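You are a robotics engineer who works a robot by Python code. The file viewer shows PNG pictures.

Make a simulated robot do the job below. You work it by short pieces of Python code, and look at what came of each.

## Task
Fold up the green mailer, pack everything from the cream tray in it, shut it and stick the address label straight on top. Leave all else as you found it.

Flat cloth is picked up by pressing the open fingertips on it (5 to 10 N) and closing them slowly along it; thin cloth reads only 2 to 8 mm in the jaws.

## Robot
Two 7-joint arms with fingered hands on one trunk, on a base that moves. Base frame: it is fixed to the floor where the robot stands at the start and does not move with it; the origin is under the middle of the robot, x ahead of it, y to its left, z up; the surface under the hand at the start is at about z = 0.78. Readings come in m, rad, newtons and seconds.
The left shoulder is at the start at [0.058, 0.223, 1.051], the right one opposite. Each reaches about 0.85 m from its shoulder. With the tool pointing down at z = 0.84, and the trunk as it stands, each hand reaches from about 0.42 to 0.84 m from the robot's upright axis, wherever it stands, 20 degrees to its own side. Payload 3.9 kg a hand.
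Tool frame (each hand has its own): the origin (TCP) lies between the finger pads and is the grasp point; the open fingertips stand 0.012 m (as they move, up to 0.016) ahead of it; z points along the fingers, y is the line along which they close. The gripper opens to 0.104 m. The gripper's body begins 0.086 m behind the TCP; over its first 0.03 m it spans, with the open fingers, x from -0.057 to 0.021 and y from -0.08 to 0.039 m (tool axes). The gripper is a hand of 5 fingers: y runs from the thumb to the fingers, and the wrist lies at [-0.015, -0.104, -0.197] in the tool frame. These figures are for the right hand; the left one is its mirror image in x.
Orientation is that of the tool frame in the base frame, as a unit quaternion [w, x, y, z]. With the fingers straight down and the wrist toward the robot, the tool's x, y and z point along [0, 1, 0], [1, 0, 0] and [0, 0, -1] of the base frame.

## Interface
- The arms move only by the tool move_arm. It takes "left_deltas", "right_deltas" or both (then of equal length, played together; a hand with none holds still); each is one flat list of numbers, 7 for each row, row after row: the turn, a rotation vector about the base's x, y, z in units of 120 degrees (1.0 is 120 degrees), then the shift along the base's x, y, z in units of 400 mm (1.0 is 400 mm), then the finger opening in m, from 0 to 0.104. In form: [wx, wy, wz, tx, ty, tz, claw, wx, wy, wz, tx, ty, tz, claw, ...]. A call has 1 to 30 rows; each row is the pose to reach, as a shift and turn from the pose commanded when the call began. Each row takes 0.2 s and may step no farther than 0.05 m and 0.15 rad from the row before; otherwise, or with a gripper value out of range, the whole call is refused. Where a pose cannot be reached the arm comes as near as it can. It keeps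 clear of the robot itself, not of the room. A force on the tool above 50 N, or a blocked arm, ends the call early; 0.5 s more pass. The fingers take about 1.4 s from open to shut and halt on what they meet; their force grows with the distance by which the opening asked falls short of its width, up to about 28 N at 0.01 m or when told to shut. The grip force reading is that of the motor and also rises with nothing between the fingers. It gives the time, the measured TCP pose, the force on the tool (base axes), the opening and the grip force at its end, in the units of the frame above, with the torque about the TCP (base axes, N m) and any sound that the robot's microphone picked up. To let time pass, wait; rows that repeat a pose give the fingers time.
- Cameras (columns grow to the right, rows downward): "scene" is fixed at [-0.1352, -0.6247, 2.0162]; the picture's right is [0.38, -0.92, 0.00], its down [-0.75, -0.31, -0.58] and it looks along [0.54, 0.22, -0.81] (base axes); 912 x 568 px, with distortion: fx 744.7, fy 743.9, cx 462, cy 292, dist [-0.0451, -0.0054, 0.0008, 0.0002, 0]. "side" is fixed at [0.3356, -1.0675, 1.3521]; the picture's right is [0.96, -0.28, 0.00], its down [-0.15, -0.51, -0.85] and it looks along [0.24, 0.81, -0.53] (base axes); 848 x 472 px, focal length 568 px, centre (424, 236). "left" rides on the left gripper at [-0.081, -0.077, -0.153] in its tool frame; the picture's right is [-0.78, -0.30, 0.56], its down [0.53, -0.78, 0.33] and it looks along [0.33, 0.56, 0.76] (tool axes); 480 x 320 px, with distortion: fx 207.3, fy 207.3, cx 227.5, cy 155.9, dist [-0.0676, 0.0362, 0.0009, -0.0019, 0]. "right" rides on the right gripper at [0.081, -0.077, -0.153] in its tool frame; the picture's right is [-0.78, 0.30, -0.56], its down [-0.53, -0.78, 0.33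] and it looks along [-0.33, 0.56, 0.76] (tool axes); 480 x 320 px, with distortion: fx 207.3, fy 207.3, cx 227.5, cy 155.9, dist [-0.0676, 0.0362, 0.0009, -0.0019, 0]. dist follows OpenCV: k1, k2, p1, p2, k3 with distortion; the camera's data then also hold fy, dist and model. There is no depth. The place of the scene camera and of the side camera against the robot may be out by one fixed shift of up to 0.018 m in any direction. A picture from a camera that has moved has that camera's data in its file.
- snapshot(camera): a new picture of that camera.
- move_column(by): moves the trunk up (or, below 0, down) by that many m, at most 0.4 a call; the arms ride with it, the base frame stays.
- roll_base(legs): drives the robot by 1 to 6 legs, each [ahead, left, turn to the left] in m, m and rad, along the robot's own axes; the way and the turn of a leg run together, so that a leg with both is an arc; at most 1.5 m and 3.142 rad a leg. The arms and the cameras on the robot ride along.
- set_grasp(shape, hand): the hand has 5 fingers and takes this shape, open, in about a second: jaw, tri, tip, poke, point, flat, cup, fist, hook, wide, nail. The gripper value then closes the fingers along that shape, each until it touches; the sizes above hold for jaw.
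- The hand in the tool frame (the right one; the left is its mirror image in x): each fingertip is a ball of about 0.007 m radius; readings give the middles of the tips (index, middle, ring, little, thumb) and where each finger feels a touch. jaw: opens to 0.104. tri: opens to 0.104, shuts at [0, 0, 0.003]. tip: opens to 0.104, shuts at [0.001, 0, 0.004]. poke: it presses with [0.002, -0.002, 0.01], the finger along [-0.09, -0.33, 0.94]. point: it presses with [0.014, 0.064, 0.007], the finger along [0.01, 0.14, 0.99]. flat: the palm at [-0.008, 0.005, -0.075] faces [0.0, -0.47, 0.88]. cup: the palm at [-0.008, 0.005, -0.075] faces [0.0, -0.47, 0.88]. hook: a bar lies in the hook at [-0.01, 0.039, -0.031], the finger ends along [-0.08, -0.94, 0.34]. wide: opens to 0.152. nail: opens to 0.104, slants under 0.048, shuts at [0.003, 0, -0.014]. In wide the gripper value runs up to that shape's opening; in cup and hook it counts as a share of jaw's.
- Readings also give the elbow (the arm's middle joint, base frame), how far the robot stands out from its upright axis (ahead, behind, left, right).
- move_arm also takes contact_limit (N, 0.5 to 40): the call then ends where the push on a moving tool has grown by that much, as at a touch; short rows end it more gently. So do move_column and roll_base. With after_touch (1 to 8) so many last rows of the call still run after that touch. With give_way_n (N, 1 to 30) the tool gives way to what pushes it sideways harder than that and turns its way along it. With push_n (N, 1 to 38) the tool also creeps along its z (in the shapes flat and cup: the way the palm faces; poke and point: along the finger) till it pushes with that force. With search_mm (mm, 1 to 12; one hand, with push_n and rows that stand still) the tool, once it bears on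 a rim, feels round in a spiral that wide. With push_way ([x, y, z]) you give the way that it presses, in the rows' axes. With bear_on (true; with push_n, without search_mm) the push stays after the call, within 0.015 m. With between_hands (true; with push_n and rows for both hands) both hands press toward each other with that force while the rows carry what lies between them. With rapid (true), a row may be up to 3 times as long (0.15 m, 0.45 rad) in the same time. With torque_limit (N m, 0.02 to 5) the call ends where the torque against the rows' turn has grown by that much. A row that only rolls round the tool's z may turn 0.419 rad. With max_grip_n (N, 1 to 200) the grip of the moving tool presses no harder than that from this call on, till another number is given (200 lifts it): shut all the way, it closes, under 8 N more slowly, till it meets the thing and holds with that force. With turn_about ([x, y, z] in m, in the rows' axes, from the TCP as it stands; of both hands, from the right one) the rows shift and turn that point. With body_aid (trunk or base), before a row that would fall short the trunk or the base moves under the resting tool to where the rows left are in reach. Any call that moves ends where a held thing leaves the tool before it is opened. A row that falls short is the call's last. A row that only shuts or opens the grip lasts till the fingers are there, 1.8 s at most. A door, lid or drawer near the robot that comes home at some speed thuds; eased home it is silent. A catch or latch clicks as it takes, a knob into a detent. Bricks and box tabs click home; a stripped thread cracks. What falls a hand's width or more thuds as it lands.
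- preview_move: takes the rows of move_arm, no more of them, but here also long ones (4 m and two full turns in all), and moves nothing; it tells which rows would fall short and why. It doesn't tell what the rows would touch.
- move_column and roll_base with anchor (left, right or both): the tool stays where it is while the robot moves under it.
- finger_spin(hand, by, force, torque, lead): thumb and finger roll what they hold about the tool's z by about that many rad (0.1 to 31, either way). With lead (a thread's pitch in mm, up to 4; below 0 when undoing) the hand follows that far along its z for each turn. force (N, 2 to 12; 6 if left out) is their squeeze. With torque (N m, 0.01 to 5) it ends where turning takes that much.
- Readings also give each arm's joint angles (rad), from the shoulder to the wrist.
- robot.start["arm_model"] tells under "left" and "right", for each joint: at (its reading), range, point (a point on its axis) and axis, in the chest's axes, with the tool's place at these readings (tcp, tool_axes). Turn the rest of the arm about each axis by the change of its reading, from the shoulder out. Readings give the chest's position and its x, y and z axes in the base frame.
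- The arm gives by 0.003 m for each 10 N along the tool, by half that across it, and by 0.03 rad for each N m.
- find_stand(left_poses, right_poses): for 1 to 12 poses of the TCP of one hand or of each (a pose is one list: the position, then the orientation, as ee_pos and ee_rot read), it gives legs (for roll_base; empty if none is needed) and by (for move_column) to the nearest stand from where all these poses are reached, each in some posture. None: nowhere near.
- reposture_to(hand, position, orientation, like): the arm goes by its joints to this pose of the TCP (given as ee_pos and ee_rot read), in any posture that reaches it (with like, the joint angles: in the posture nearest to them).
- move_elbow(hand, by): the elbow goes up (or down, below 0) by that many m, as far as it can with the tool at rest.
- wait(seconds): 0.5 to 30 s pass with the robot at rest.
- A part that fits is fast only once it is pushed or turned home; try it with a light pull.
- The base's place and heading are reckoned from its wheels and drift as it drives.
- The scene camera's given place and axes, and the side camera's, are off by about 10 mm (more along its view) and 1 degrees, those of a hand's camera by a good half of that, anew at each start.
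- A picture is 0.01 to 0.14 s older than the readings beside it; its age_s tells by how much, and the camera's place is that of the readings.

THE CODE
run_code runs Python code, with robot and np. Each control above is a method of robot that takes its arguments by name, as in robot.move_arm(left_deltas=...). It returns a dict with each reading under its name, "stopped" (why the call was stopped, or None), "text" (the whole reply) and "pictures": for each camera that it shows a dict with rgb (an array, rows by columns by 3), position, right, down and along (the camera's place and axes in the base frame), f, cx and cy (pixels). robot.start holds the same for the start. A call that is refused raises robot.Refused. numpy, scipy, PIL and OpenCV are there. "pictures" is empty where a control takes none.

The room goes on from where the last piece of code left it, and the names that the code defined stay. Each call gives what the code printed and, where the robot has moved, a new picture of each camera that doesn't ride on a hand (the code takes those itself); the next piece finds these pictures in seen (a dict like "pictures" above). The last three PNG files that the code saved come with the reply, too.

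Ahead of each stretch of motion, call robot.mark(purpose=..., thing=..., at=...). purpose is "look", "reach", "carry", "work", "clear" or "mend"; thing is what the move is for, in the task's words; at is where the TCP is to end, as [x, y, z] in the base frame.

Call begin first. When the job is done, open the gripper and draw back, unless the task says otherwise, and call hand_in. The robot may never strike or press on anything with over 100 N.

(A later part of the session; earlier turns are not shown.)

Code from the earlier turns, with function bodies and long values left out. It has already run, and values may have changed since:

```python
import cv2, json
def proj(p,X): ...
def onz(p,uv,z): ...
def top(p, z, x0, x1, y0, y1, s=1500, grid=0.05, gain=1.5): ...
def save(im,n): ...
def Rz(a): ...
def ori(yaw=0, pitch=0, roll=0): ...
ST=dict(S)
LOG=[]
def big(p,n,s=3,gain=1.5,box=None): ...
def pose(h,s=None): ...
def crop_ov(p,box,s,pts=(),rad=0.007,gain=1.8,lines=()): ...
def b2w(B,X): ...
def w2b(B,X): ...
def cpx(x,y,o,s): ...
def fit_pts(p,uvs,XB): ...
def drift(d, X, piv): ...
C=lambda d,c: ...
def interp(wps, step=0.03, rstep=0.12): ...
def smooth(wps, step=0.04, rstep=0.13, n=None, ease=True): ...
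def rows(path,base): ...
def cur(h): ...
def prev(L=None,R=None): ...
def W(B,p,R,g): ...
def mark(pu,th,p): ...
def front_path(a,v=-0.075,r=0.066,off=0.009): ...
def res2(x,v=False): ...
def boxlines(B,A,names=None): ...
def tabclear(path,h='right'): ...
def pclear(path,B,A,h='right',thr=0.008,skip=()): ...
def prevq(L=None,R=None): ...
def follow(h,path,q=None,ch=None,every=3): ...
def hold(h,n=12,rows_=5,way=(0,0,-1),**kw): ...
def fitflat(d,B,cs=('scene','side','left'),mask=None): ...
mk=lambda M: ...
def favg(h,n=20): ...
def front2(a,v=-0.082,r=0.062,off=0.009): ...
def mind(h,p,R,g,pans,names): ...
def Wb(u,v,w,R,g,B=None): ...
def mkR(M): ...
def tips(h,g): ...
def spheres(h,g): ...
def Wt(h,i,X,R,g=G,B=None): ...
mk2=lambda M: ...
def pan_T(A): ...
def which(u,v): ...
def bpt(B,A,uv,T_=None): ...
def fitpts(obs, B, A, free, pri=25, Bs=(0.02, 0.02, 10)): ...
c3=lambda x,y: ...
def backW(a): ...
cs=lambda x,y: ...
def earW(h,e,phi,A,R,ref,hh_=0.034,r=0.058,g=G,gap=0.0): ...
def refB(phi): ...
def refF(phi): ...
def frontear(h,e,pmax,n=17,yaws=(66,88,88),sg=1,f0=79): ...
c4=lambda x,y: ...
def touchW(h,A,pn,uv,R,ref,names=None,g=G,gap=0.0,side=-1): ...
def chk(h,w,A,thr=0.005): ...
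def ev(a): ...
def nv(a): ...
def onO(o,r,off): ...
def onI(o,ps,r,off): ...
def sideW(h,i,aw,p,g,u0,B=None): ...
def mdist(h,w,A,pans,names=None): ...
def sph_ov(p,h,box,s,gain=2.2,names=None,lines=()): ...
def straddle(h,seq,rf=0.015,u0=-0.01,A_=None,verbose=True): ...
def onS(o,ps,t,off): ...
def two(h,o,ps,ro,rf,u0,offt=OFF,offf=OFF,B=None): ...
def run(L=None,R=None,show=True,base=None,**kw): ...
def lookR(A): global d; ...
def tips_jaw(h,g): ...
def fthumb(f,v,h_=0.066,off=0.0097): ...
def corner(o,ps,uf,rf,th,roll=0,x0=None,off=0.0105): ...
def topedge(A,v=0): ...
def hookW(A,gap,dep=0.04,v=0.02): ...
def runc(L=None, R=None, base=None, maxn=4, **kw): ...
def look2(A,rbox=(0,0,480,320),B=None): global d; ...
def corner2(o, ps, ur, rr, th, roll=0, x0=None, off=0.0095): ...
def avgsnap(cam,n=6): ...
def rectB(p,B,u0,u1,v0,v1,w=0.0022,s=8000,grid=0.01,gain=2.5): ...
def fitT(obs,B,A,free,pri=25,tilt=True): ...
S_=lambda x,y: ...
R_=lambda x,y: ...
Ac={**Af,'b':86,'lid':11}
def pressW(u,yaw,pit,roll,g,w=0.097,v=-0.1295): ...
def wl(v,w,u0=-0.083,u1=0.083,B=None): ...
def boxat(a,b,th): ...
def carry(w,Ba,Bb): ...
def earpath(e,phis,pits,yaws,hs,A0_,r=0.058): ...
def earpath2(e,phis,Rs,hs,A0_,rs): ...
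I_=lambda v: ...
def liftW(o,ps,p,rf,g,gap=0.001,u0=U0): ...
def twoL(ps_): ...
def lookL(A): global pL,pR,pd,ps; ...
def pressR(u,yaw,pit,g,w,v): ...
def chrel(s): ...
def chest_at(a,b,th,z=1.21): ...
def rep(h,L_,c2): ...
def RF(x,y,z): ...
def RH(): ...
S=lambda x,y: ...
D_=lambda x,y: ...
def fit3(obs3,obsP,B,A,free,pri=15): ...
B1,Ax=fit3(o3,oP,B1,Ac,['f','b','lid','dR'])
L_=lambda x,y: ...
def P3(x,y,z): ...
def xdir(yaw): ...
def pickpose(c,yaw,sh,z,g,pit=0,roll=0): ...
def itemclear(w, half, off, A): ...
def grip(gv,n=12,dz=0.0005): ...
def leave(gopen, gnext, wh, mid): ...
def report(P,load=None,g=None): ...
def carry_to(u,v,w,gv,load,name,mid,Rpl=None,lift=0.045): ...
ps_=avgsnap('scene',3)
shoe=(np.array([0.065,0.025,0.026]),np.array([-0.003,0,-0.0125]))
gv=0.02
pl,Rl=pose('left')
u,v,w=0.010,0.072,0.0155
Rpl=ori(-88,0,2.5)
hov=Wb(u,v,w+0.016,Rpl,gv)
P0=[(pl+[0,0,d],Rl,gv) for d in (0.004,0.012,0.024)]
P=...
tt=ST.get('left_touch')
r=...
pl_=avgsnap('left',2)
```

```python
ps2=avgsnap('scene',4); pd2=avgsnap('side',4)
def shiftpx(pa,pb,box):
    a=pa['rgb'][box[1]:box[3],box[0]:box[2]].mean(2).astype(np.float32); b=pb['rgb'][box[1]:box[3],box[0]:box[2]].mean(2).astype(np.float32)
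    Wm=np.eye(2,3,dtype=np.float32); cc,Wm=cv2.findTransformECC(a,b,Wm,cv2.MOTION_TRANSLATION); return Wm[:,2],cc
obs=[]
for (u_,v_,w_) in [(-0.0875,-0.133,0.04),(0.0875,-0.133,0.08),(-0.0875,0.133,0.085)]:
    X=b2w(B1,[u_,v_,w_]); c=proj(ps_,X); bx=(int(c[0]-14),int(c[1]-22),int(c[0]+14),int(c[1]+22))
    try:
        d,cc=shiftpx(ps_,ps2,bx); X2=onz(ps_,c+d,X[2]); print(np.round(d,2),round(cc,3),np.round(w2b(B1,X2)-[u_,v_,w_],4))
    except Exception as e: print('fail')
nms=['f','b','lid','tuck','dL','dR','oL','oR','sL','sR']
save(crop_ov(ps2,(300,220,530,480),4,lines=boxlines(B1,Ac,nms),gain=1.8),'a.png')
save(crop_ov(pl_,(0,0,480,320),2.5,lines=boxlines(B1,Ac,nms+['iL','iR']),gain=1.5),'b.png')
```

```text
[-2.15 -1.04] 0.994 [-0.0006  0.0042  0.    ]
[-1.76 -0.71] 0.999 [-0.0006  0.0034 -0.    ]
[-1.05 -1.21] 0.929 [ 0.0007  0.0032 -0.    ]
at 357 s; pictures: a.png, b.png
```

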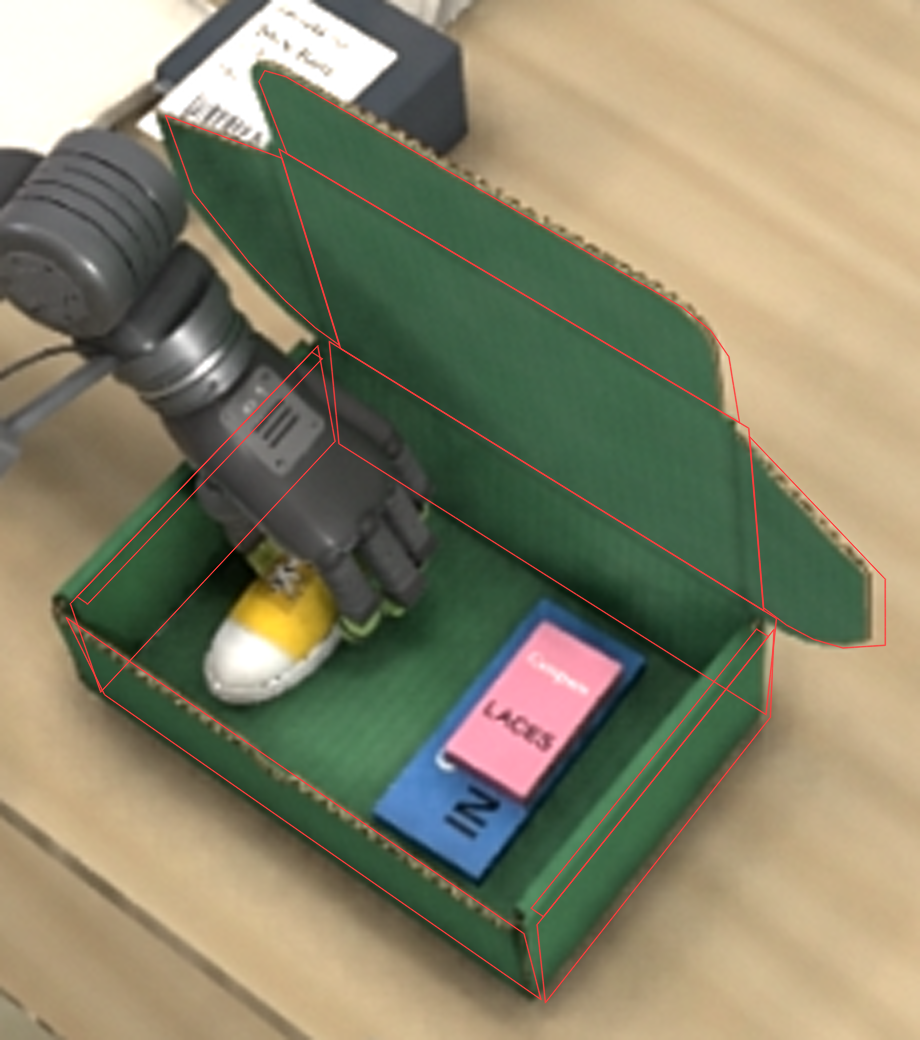

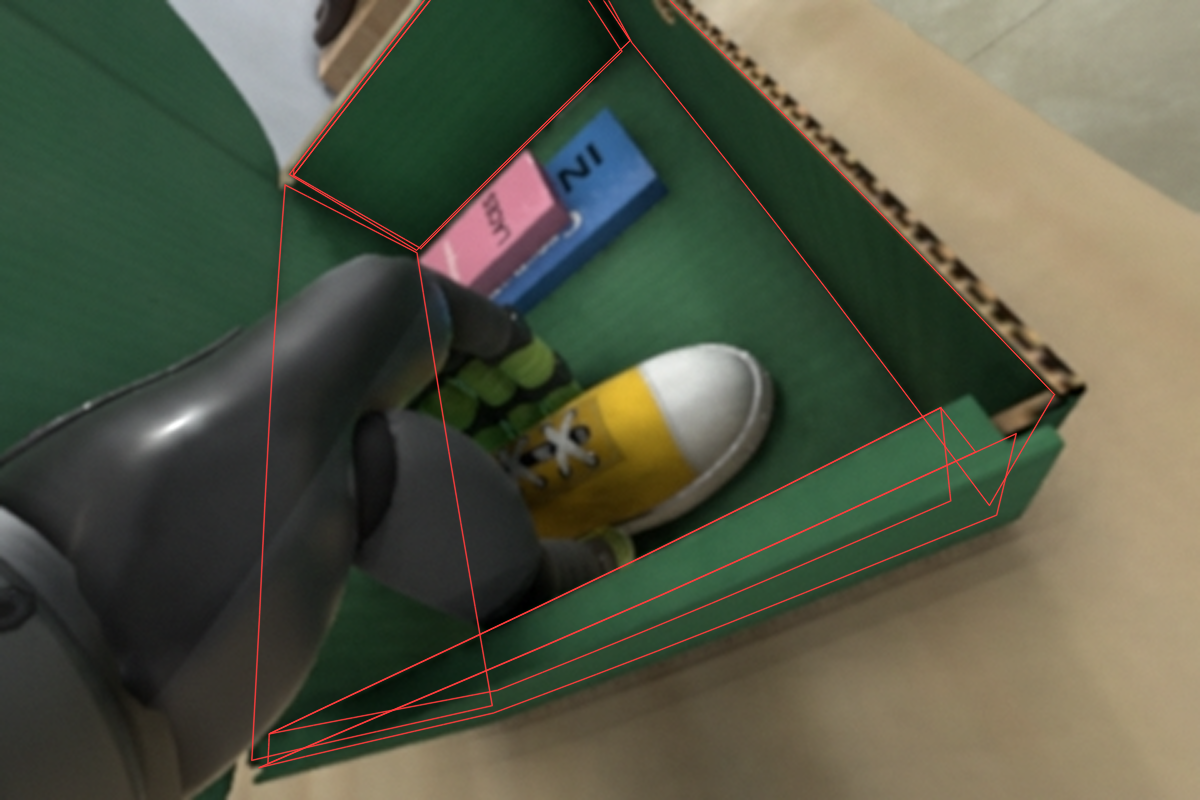

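```python
plA=[d for d in LOG if 'left' in d][-1] if False else None
def topov(p,z,x0,x1,y0,y1,s,pts,gain=1.3):
    im=top(p,z,x0,x1,y0,y1,s=s,grid=0.02,gain=gain)
    for X in pts: cv2.circle(im,(int((y1-X[1])*s),int((x1-X[0])*s)),int(0.007*s),(255,0,0),1,cv2.LINE_AA)
    return im
wn=pickpose((0.590,0.301),-42,0.003,0.7985,0.064,0,2.5)
Tn=list(wn[0]+tips('left',0.064)@wn[1].T)+list(wn[0]+tips('left',0.038)@wn[1].T)
print(np.round(Tn,4))
save(topov(ps_,0.793,0.51,0.67,0.22,0.40,5000,Tn),'a.png')
print([ (i,list(d.keys()),d['st']['time']) for i,d in enumerate(LOG)][-6:])
```

```text
[[0.6171 0.2728 0.7949]
 [0.6285 0.2854 0.795 ]
 [0.6402 0.297  0.7997]
 [0.6491 0.3084 0.8129]
 [0.5624 0.3301 0.7961]
 [0.6074 0.2815 0.7946]
 [0.6188 0.2941 0.795 ]
 [0.6304 0.3055 0.7997]
 [0.6402 0.3161 0.8112]
 [0.572  0.3214 0.7959]]
[(45, ['scene', 'side', 'left', 'right', 'st'], 186.8), (46, ['scene', 'side', 'left', 'right', 'st'], 191.0), (47, ['scene', 'side', 'left', 'right', 'st'], 192.3), (48, ['scene', 'side', 'left', 'right', 'st'], 201.6), (49, ['scene', 'side', 'left', 'right', 'st'], 201.6), (50, ['scene', 'side', 'left', 'right', 'st'], 205.8)]
at 357 s; pictures: a.png
```

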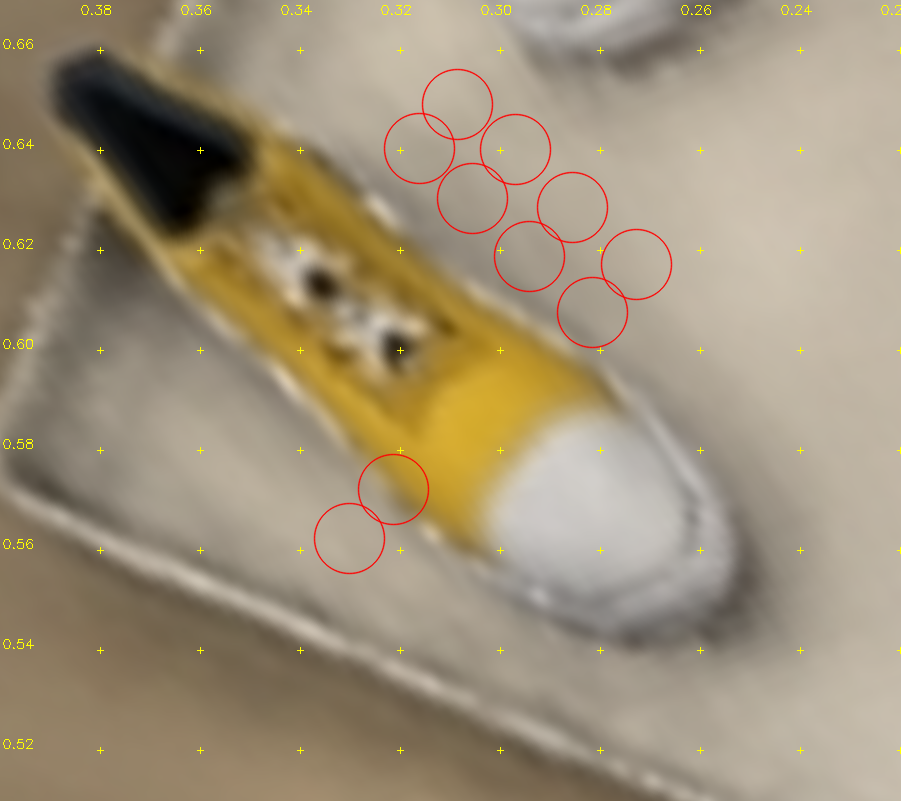

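```python
p,R=pose('left'); pb=w2b(B1,p); Rb=Rz(-B1[2])@R
go=0.048; p1=b2w(B1,pb+[0,-0.004,0.0005])
whn=(wn[0]+[0,0,0.030],wn[1],0.064)
P=[(p*0.5+p1*0.5,R,go),(p1,R,go)]+smooth([(p1,R,go),Wb(pb[0]-0.005,pb[1]-0.005,0.07,Rb,go),Wb(-0.004,pb[1]+0.012,0.118,ori(-84,0,3),go),Wb(-0.005,0.20,0.130,ori(-76,0,3),0.055),Wb(0.002,0.40,0.125,ori(-52,0,3),0.064),(wn[0]+[-0.003,-0.006,0.075],wn[1],0.064),whn],step=0.04)
ok=report(P)
print(prevq(L=P+[wn]))
for w_ in P: print(np.round(w2b(B1,w_[0]),3),round(mdist('left',w_,Ac,['iL','sL']),3),round(mdist('left',w_,Ac,['lid','dL','tuck']),3))
```

```text
rows 20 hand-lid 0.023 hand-walls 0.008 None
every row is in reach
every row is in reach
[0.01  0.069 0.017] 0.008 0.023
[0.01  0.067 0.017] 0.01 0.023
[0.008 0.066 0.044] 0.01 0.023
[0.005 0.066 0.073] 0.015 0.023
[-0.001  0.075  0.109] 0.021 0.025
[-0.006  0.095  0.122] 0.027 0.028
[-0.006  0.131  0.127] 0.038 0.027
[-0.005  0.176  0.13 ] 0.035 0.026
[-0.005  0.219  0.13 ] 0.059 0.026
[-0.004  0.261  0.129] 0.094 0.044
[-0.004  0.303  0.129] 0.134 0.08
[-0.002  0.346  0.127] 0.174 0.117
[0.001 0.387 0.126] 0.214 0.151
[0.006 0.43  0.123] 0.256 0.19
[0.015 0.477 0.119] 0.303 0.235
[0.024 0.52  0.113] 0.347 0.279
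[0.032 0.554 0.105] 0.381 0.314
[0.037 0.573 0.095] 0.402 0.337
[0.038 0.581 0.078] 0.409 0.346
[0.039 0.583 0.047] 0.405 0.351
at 357 s; pictures: scene, side
```

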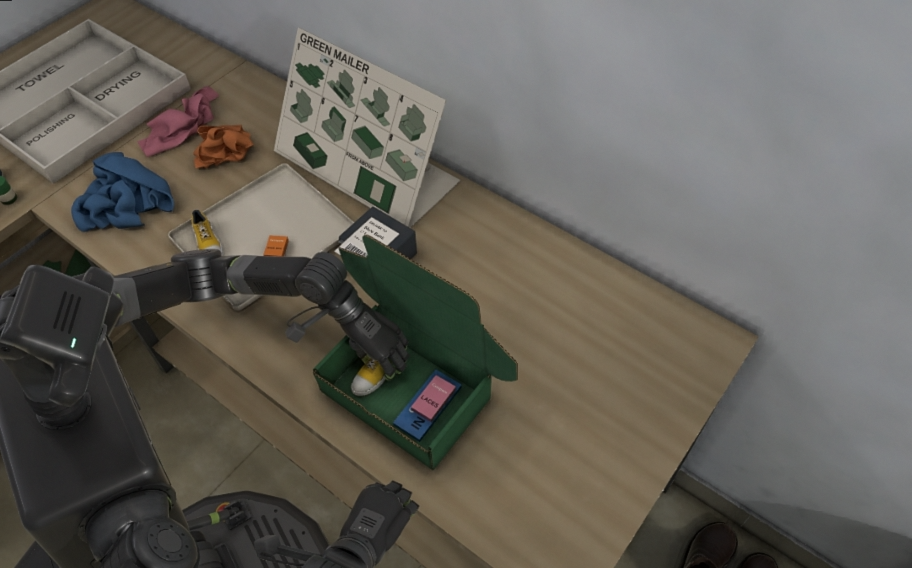

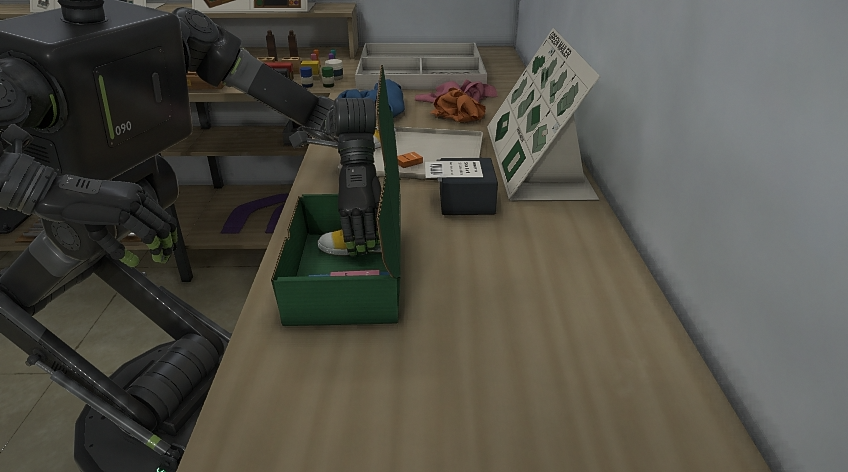

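```python
mark('clear','shoe',p1); r=run(L=P[:2])
mark('reach','second shoe',wn[0]); r=run(L=P[2:],base='cmd')
pl_=avgsnap('left',2)
save(crop_ov(pl_,(120,60,420,300),4,list(Tn[:5]),gain=1.2),'b.png')
save(topov(pl_,0.795,0.51,0.67,0.22,0.40,5000,Tn),'a.png')
```

```text
t 358.2 stopped: None
  left [0.445, -0.1909, 0.7984] F [0.4, 1.1, -0.5] M [0.01, -0.01, 0.01] g 0.0449 0.0 el [0.452, 0.1938, 0.885]
  right [0.1468, -0.3545, 0.9337] F [0.7, 0.4, 1.3] M [0.0, -0.02, -0.03] g 0.0289 0.1 el [-0.2942, -0.3564, 1.1876]
  | left joints allow a turn about the tool's z of: [2.967, -1.571]
t 363.1 stopped: None
  left [0.5917, 0.3032, 0.8299] F [-1.0, -0.2, 0.4] M [-0.02, 0.0, 0.0] g 0.0639 0.1 el [0.2725, 0.4604, 0.8749]
  right [0.1453, -0.3522, 0.9358] F [-0.1, 0.9, -0.4] M [-0.02, -0.01, -0.02] g 0.0289 0.1 el [-0.2928, -0.3562, 1.1881]
  | left joints allow a turn about the tool's z of: [3.142, -1.396]
at 363 s; pictures: scene, side, b.png, a.png
```

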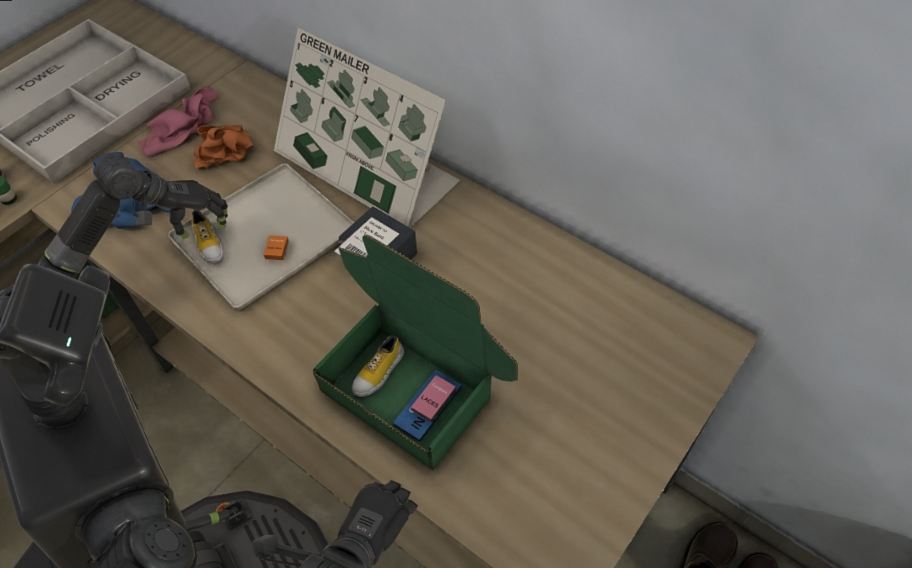

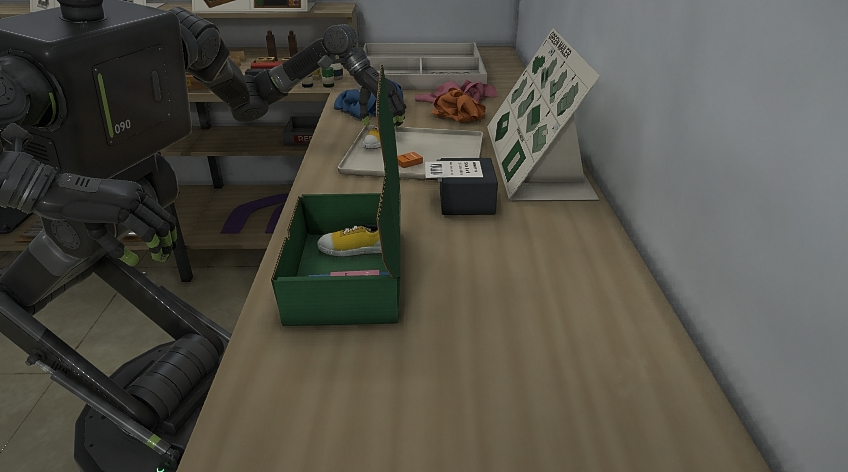

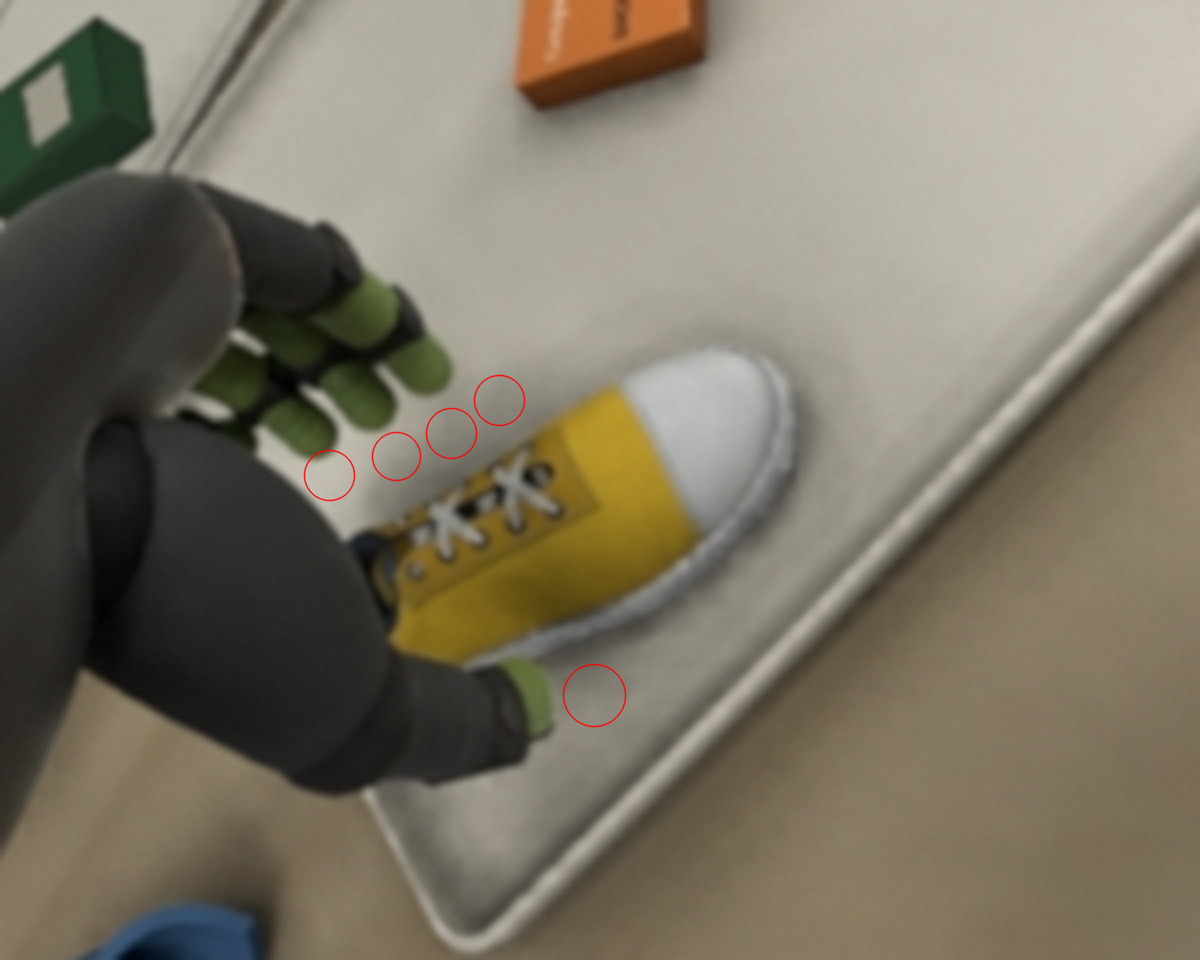

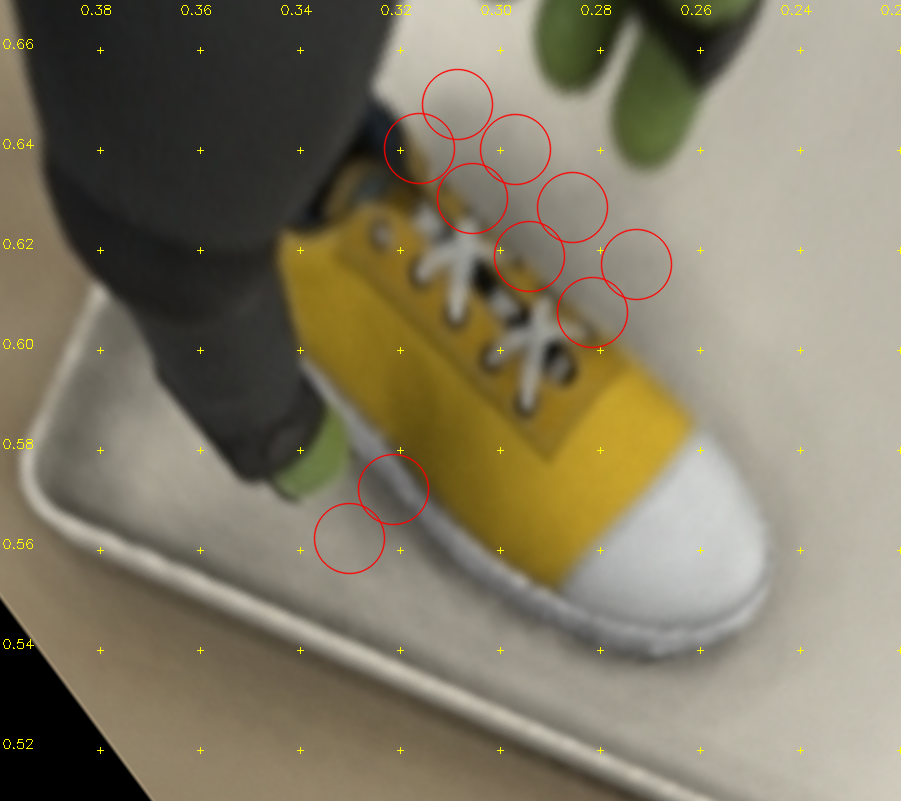

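```python
wn2=(wn[0]+wn[1][:,1]*(-0.002)+xdir(-42)*0.002,wn[1],0.064); wn2[0][2]=0.7985
print(xdir(-42),wn2[0])
p,R,_=cur('left')
r=run(L=[(p*0.5+wn2[0]*0.5+[0,0,0.002],wn[1],0.064),(wn2[0]+[0,0,0.007],wn[1],0.064)],base='cmd')
if not r['stopped']: r=run(L=[(wn2[0]+[0,0,0.003],wn[1],0.064),wn2],base='cmd',contact_limit=3)
if pose('left')[0][2]<0.8005: r=grip(0.02,12,dz=-0.0003)
print(ST['left_fingertips'])
pl_=avgsnap('left',2); big(pl_,'a.png',2.5,1.2)
```

```text
[0.66913061 0.74314483 0.        ] [0.59185936 0.30605399 0.7985    ]
t 363.9 stopped: None
  left [0.5917, 0.3078, 0.8082] F [-0.6, -0.6, -0.3] M [-0.02, 0.02, -0.02] g 0.0639 0.0 el [0.2615, 0.4559, 0.8669]
  right [0.1453, -0.3521, 0.9359] F [0.3, 0.0, 0.3] M [0.04, -0.02, 0.0] g 0.0289 0.0 el [-0.2928, -0.3562, 1.1881]
  | left joints allow a turn about the tool's z of: [3.142, -1.396]
t 364.7 stopped: None
  left [0.5923, 0.3063, 0.8001] F [-0.3, -0.7, 0.7] M [0.0, 0.03, 0.01] g 0.0639 0.0 el [0.2574, 0.4556, 0.8653]
  right [0.1453, -0.3522, 0.9358] F [0.1, 0.6, -0.2] M [-0.04, -0.01, 0.01] g 0.0289 0.1 el [-0.2928, -0.3562, 1.1881]
  | left joints allow a turn about the tool's z of: [3.142, -1.396]
t 366.1 stopped: None
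  left [0.5924, 0.3062, 0.8002] F [0.8, -0.3, 0.9] M [-0.02, -0.02, 0.0] g 0.0379 11.7 el [0.2574, 0.4556, 0.8653]
  right [0.1453, -0.3522, 0.9358] F [-0.1, 0.2, -0.5] M [0.04, 0.0, 0.01] g 0.0289 0.0 el [-0.2928, -0.3562, 1.1881]
  | left_touch: [[-0.0071, 0.0213, 0.0045], [0.0113, 0.0183, 0.0036], [0.027, 0.0186, 0.0013], -, [-0.0002, -0.0227, 0.0038]]
  | left joints allow a turn about the tool's z of: [3.142, -1.396]
[[-0.0067, 0.0268, 0.0038], [0.0114, 0.024, 0.0025], [0.0278, 0.0249, -0.0002], [0.042, 0.0227, -0.0115], [-0.0004, -0.0268, 0.0028]]
at 366 s; pictures: scene, side, a.png
```

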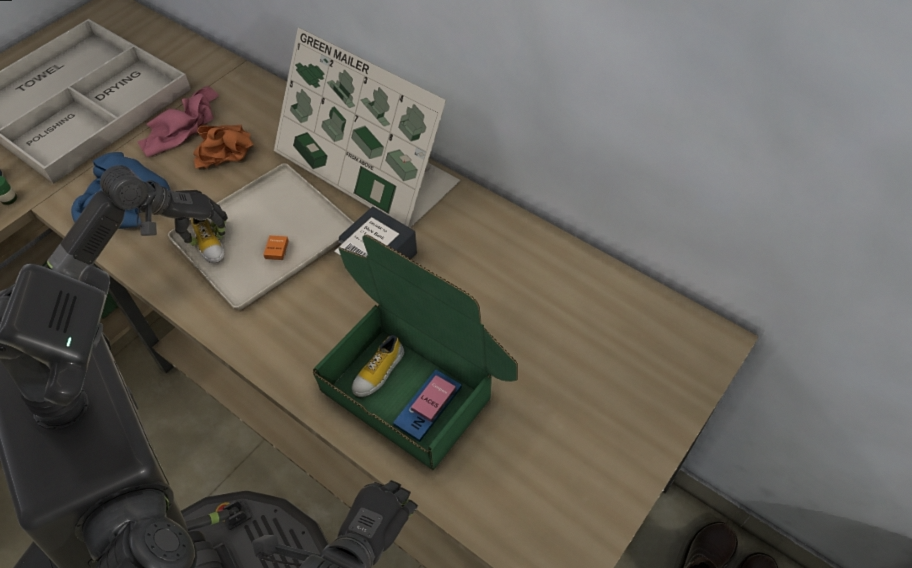

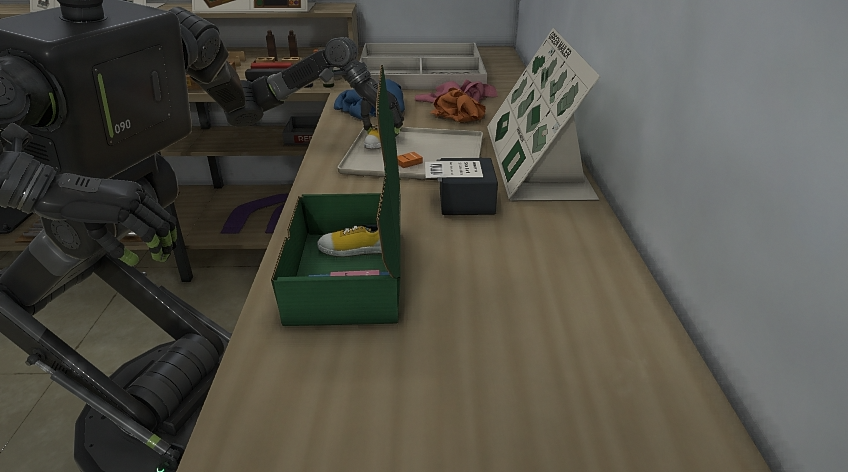

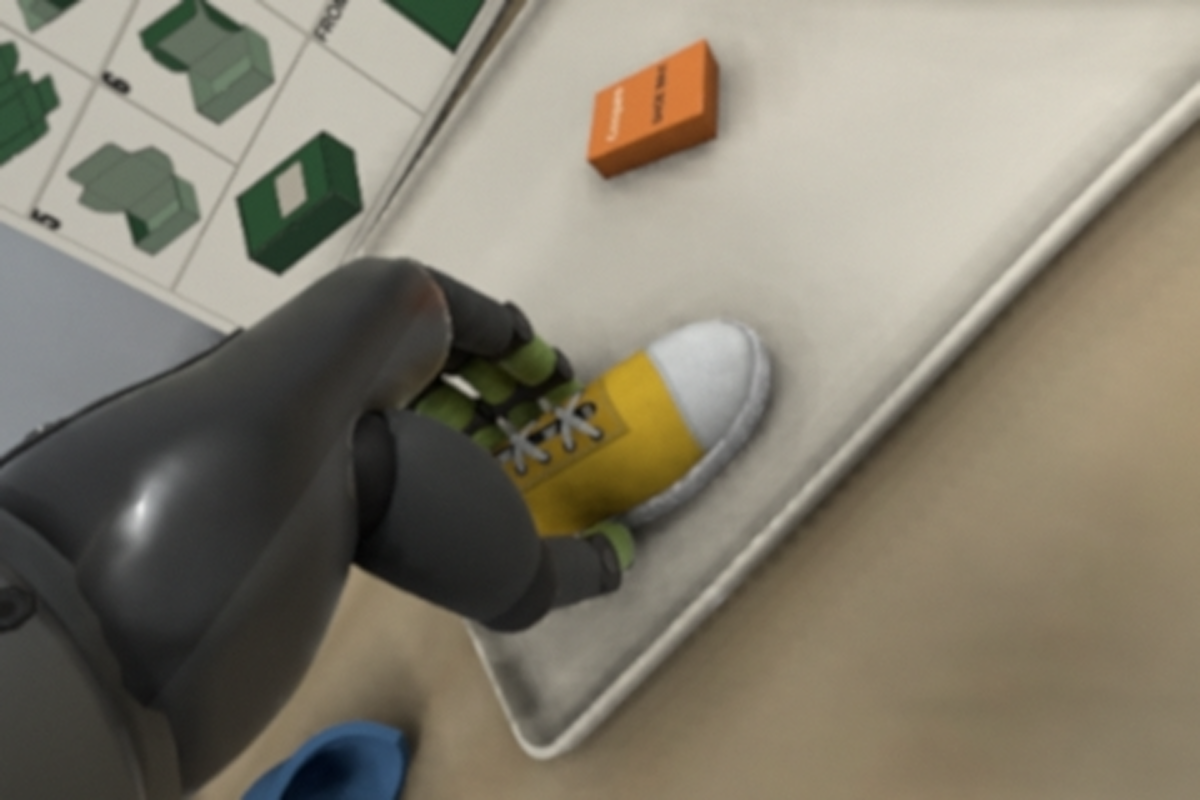

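```python
def topB(p,w,u0,u1,v0,v1,s=4000,gain=1.6,B=None,pts=()):
    B=B1 if B is None else B
    us=np.arange(u1,u0,-1/s); vs=np.arange(v1,v0,-1/s); U,V=np.meshgrid(us,vs,indexing='ij')
    X=b2w(B,np.stack([U,V,np.full_like(U,w)],-1).reshape(-1,3)).reshape(U.shape+(3,))
    uv=proj(p,X).astype(np.float32); im=cv2.remap(p['rgb'].astype(np.float32),uv[...,0],uv[...,1],cv2.INTER_CUBIC)
    im=np.clip(im*gain,0,255).astype(np.uint8).copy()
    for u_ in np.arange(np.ceil(u0/0.02)*0.02,u1,0.02):
        r_=int(round((u1-u_)*s)); cv2.putText(im,f'{u_:.2f}',(2,r_-2),0,0.45,(255,255,0),1)
        for v_ in np.arange(np.ceil(v0/0.02)*0.02,v1,0.02): cv2.drawMarker(im,(int(round((v1-v_)*s)),r_),(255,255,0),cv2.MARKER_CROSS,7,1)
    for v_ in np.arange(np.ceil(v0/0.02)*0.02,v1,0.02): cv2.putText(im,f'{v_:.2f}',(int(round((v1-v_)*s))-20,14),0,0.45,(255,255,0),1)
    for q in pts: cv2.circle(im,(int((v1-q[1])*s),int((u1-q[0])*s)),int(0.007*s),(255,0,0),1,cv2.LINE_AA)
    return im
ps_=avgsnap('scene',4)
wp=Wb(0.012,0.0135,0.018,ori(-88,0,2.5),0.02)
Tp=w2b(B1,wp[0]+np.array(ST['left_fingertips'])@wp[1].T)+[0,0.004,0]
save(topB(ps_,0.012,-0.1,0.1,-0.14,0.14,pts=Tp),'a.png')
```

```text
at 366 s; pictures: a.png
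```

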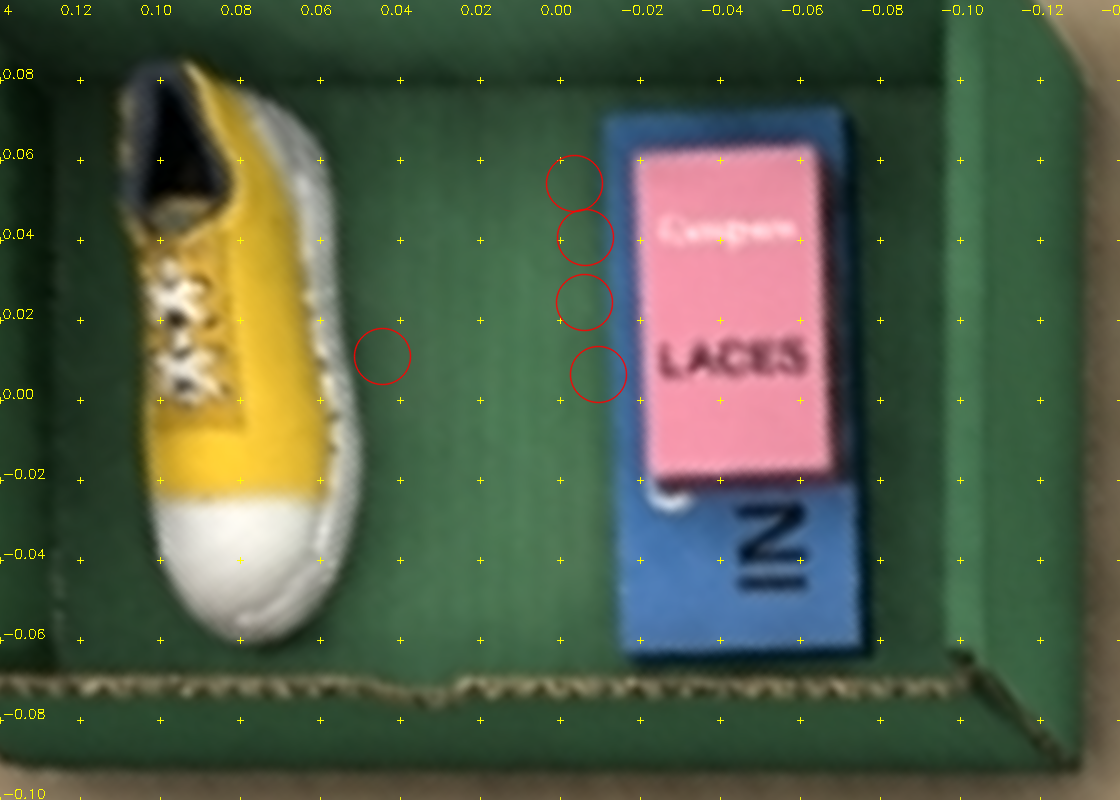

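```python
shoe=(np.array([0.065,0.025,0.026]),np.array([-0.005,0,-0.011]))
gv=0.02; pl,Rl=pose('left'); u,v,w=0.012,0.0145,0.018
Rpl=ori(-88.5,0,2.5); hov=Wb(u,v,w+0.016,Rpl,gv)
P0=[(pl+[0,0,d],Rl,gv) for d in (0.004,0.012,0.024)]
P=smooth([P0[-1],(pl+[-0.004,-0.006,0.06],Rl,gv),Wb(0.025,0.50,0.115,ori(-42,0,3),gv),Wb(0.0,0.33,0.132,ori(-72,0,4),gv),Wb(-0.004,0.18,0.132,ori(-85,0,4),gv),Wb(-0.002,v+0.03,0.122,ori(-86,0,4),gv),Wb(u-0.006,v,0.08,ori(-88,0,3.5),gv),hov],step=0.034,rstep=0.11)
ok=report(P0+P,shoe,g=0.043)
mark('carry','second shoe',b2w(B1,[u,v,w]))
if ok:
    r=run(L=P0); print(ST.get('left_touch'))
    if not r['stopped'] and ST['left_grip_width']>0.0360:
        r=run(L=P,base='cmd')
        if not r['stopped']:
            r=run(L=interp([hov,Wb(u,v,w-0.006,Rpl,gv)],step=0.008),base='cmd',contact_limit=3)
print(np.round(w2b(B1,pose('left')[0]),4))
pl_=avgsnap('left',2); big(pl_,'a.png',2.5,1.4)
```

```text
rows 24 hand-lid 0.019 hand-walls 0.035 (14, 'b')
every row is in reach
t 367.1 stopped: None
  left [0.5918, 0.3069, 0.8229] F [-0.7, -0.3, -1.1] M [0.02, 0.0, 0.01] g 0.0366 11.8 el [0.2663, 0.4577, 0.8751]
  right [0.1453, -0.3522, 0.9358] F [-0.6, -0.2, 0.5] M [0.02, 0.0, 0.03] g 0.0289 0.0 el [-0.2928, -0.3562, 1.1881]
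  | left_touch: [[-0.0068, 0.0225, 0.0057], [0.0108, 0.0186, 0.0037], [0.0278, 0.0196, 0.0], -, [-0.0003, -0.0212, 0.0045]]
  | left joints allow a turn about the tool's z of: [3.142, -1.396]
[[-0.0068, 0.0225, 0.0057], [0.0108, 0.0186, 0.0037], [0.0278, 0.0196, 0.0], None, [-0.0003, -0.0212, 0.0045]]
t 372.4 stopped: None
  left [0.4322, -0.2433, 0.8132] F [-0.3, 0.7, -1.0] M [0.0, 0.0, -0.01] g 0.0356 11.1 el [0.452, 0.1411, 0.9027]
  right [0.1467, -0.3537, 0.9343] F [-0.4, 0.1, -0.1] M [0.02, 0.02, 0.03] g 0.0289 0.2 el [-0.2925, -0.3558, 1.1897]
  | left_touch: [[-0.0065, 0.0221, 0.0052], [0.0114, 0.0192, 0.004], [0.028, 0.019, 0.0007], -, [-0.0006, -0.0216, 0.0039]]
  | left joints allow a turn about the tool's z of: [2.618, -1.571]
t 373.9 stopped: stopped in row 3 (left hand): the force on the tool changed by as much as was asked; the commanded pose now lies on the row's line, as far along as the tool got
  left [0.4323, -0.2428, 0.7996] F [0.7, -0.6, 0.7] M [0.02, 0.03, -0.03] g 0.0356 11.6 el [0.4485, 0.1403, 0.8933]
  right [0.1468, -0.3536, 0.9342] F [0.0, -0.1, -0.3] M [0.02, 0.01, 0.03] g 0.0289 0.0 el [-0.2918, -0.3543, 1.187]
  | left_touch: [[-0.0076, 0.0219, 0.0047], [0.0114, 0.0189, 0.0031], [0.0271, 0.0193, 0.0021], -, [-0.0003, -0.0217, 0.0045]]
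  | left joints allow a turn about the tool's z of: [2.618, -1.571]
  | stopped in row 3 (left hand): the force on the tool changed by as much as was asked; the commanded pose now lies on the row's line, as far along as the tool got
[0.0108 0.0151 0.0177]
at 374 s; pictures: scene, side, a.png
```

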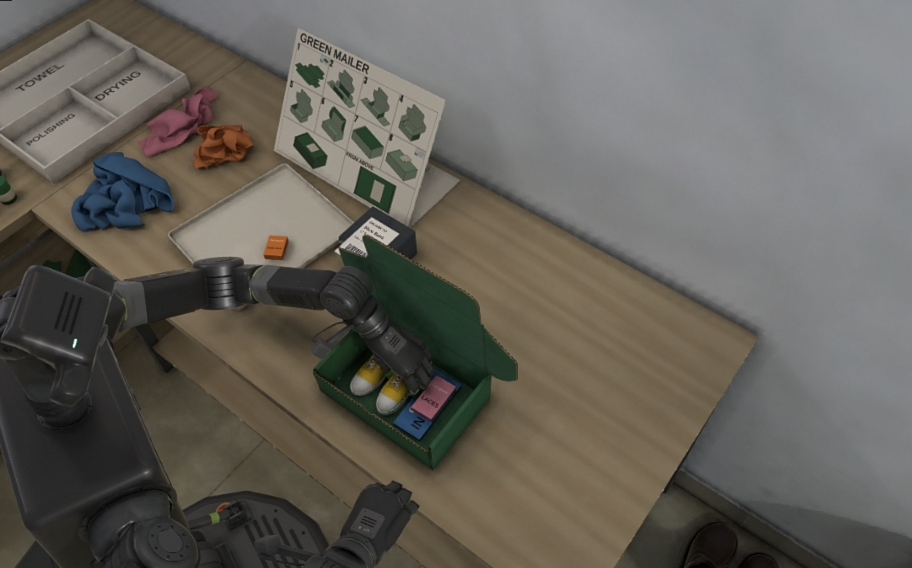

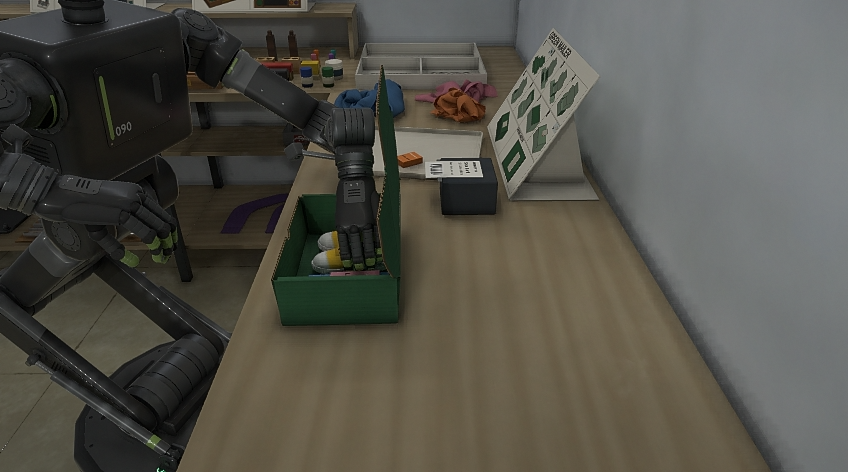

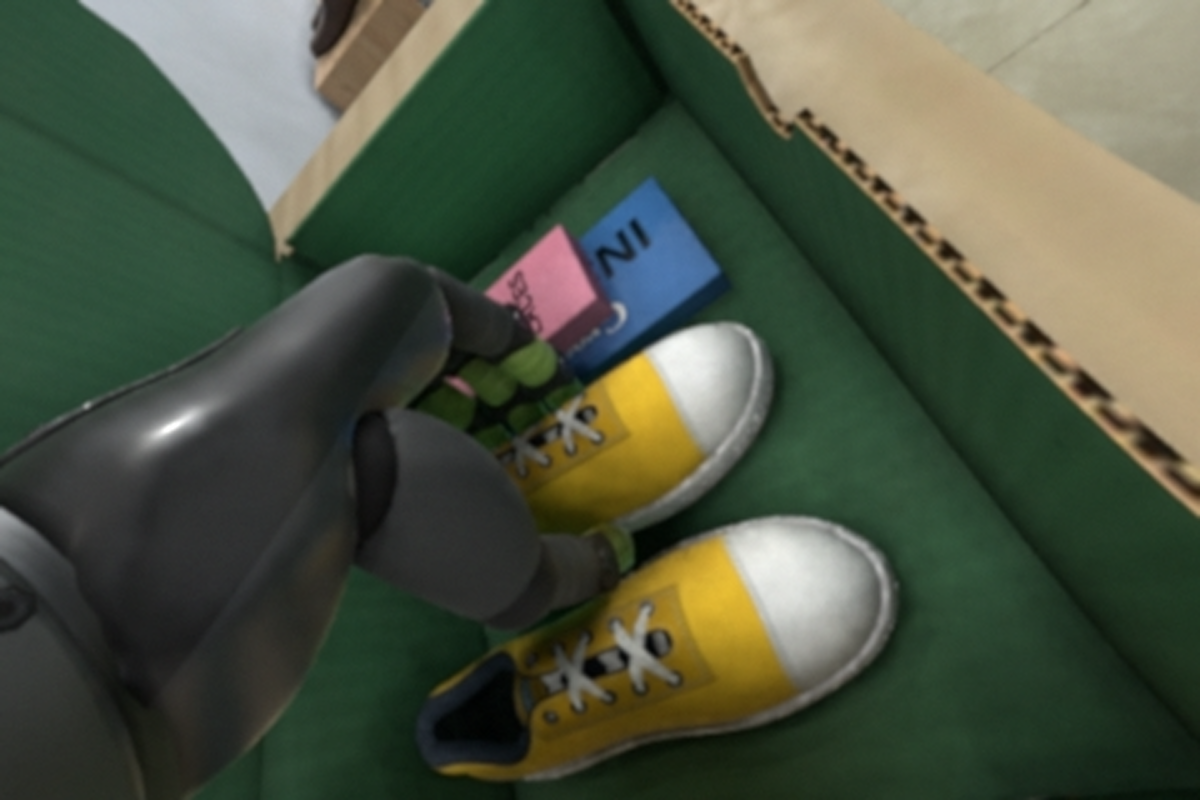

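```python
p,R=pose('left'); pb=w2b(B1,p); Rb=Rz(-B1[2])@R
go=0.045; p1=p+[0,0,0.0006]
wo=pickpose((0.6295,0.1546),-72,-0.004,0.7975,0.064,0,0)
who=(wo[0]+[0,0,0.028],wo[1],0.064)
P=smooth([(p1,R,go),Wb(pb[0]-0.005,pb[1]-0.001,0.075,Rb,go),Wb(-0.004,pb[1]+0.03,0.118,ori(-84,0,3),go),Wb(-0.005,0.19,0.130,ori(-78,0,3),0.055),Wb(0.02,0.33,0.118,ori(-66,0,2),0.064),(wo[0]+[-0.012,-0.01,0.07],wo[1],0.064),who],step=0.04)
ok=report(P); print(prevq(L=P+[wo])); print(np.round(w2b(B1,wo[0]),3))
if ok:
    mark('clear','second shoe',p1); r=run(L=[(p1,R,go)])
    mark('reach','shoe wax',wo[0]); r=run(L=P,base='cmd')
    pl_=avgsnap('left',2)
    To=list(wo[0]+tips('left',0.064)@wo[1].T)+list(wo[0]+tips('left',0.036)@wo[1].T)
    save(topov(pl_,0.803,0.56,0.70,0.08,0.23,5000,To),'a.png')
```

```text
rows 15 hand-lid 0.021 hand-walls 0.032 None
every row is in reach
every row is in reach
[0.107 0.445 0.016]
t 375.2 stopped: None
  left [0.4326, -0.2424, 0.7997] F [0.1, -0.1, 0.2] M [0.01, 0.01, -0.02] g 0.0451 0.0 el [0.4477, 0.1428, 0.8941]
  right [0.1466, -0.3536, 0.9343] F [0.1, -0.2, -0.1] M [-0.01, 0.03, 0.0] g 0.0289 0.0 el [-0.2937, -0.3571, 1.1893]
  | left_touch: [-, -, -, -, [-0.0003, -0.0482, -0.0137]]
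  | left joints allow a turn about the tool's z of: [2.618, -1.571]
t 379.3 stopped: None
  left [0.6278, 0.1549, 0.8263] F [-0.1, 0.5, 0.5] M [0.02, -0.02, -0.01] g 0.0649 0.1 el [0.3875, 0.4654, 0.9775]
  right [0.1465, -0.3541, 0.9356] F [-0.1, 0.6, 0.4] M [0.0, 0.0, 0.0] g 0.0289 0.1 el [-0.2966, -0.3536, 1.186]
  | left joints allow a turn about the tool's z of: [2.618, -2.967]
at 379 s; pictures: scene, side, a.png
```

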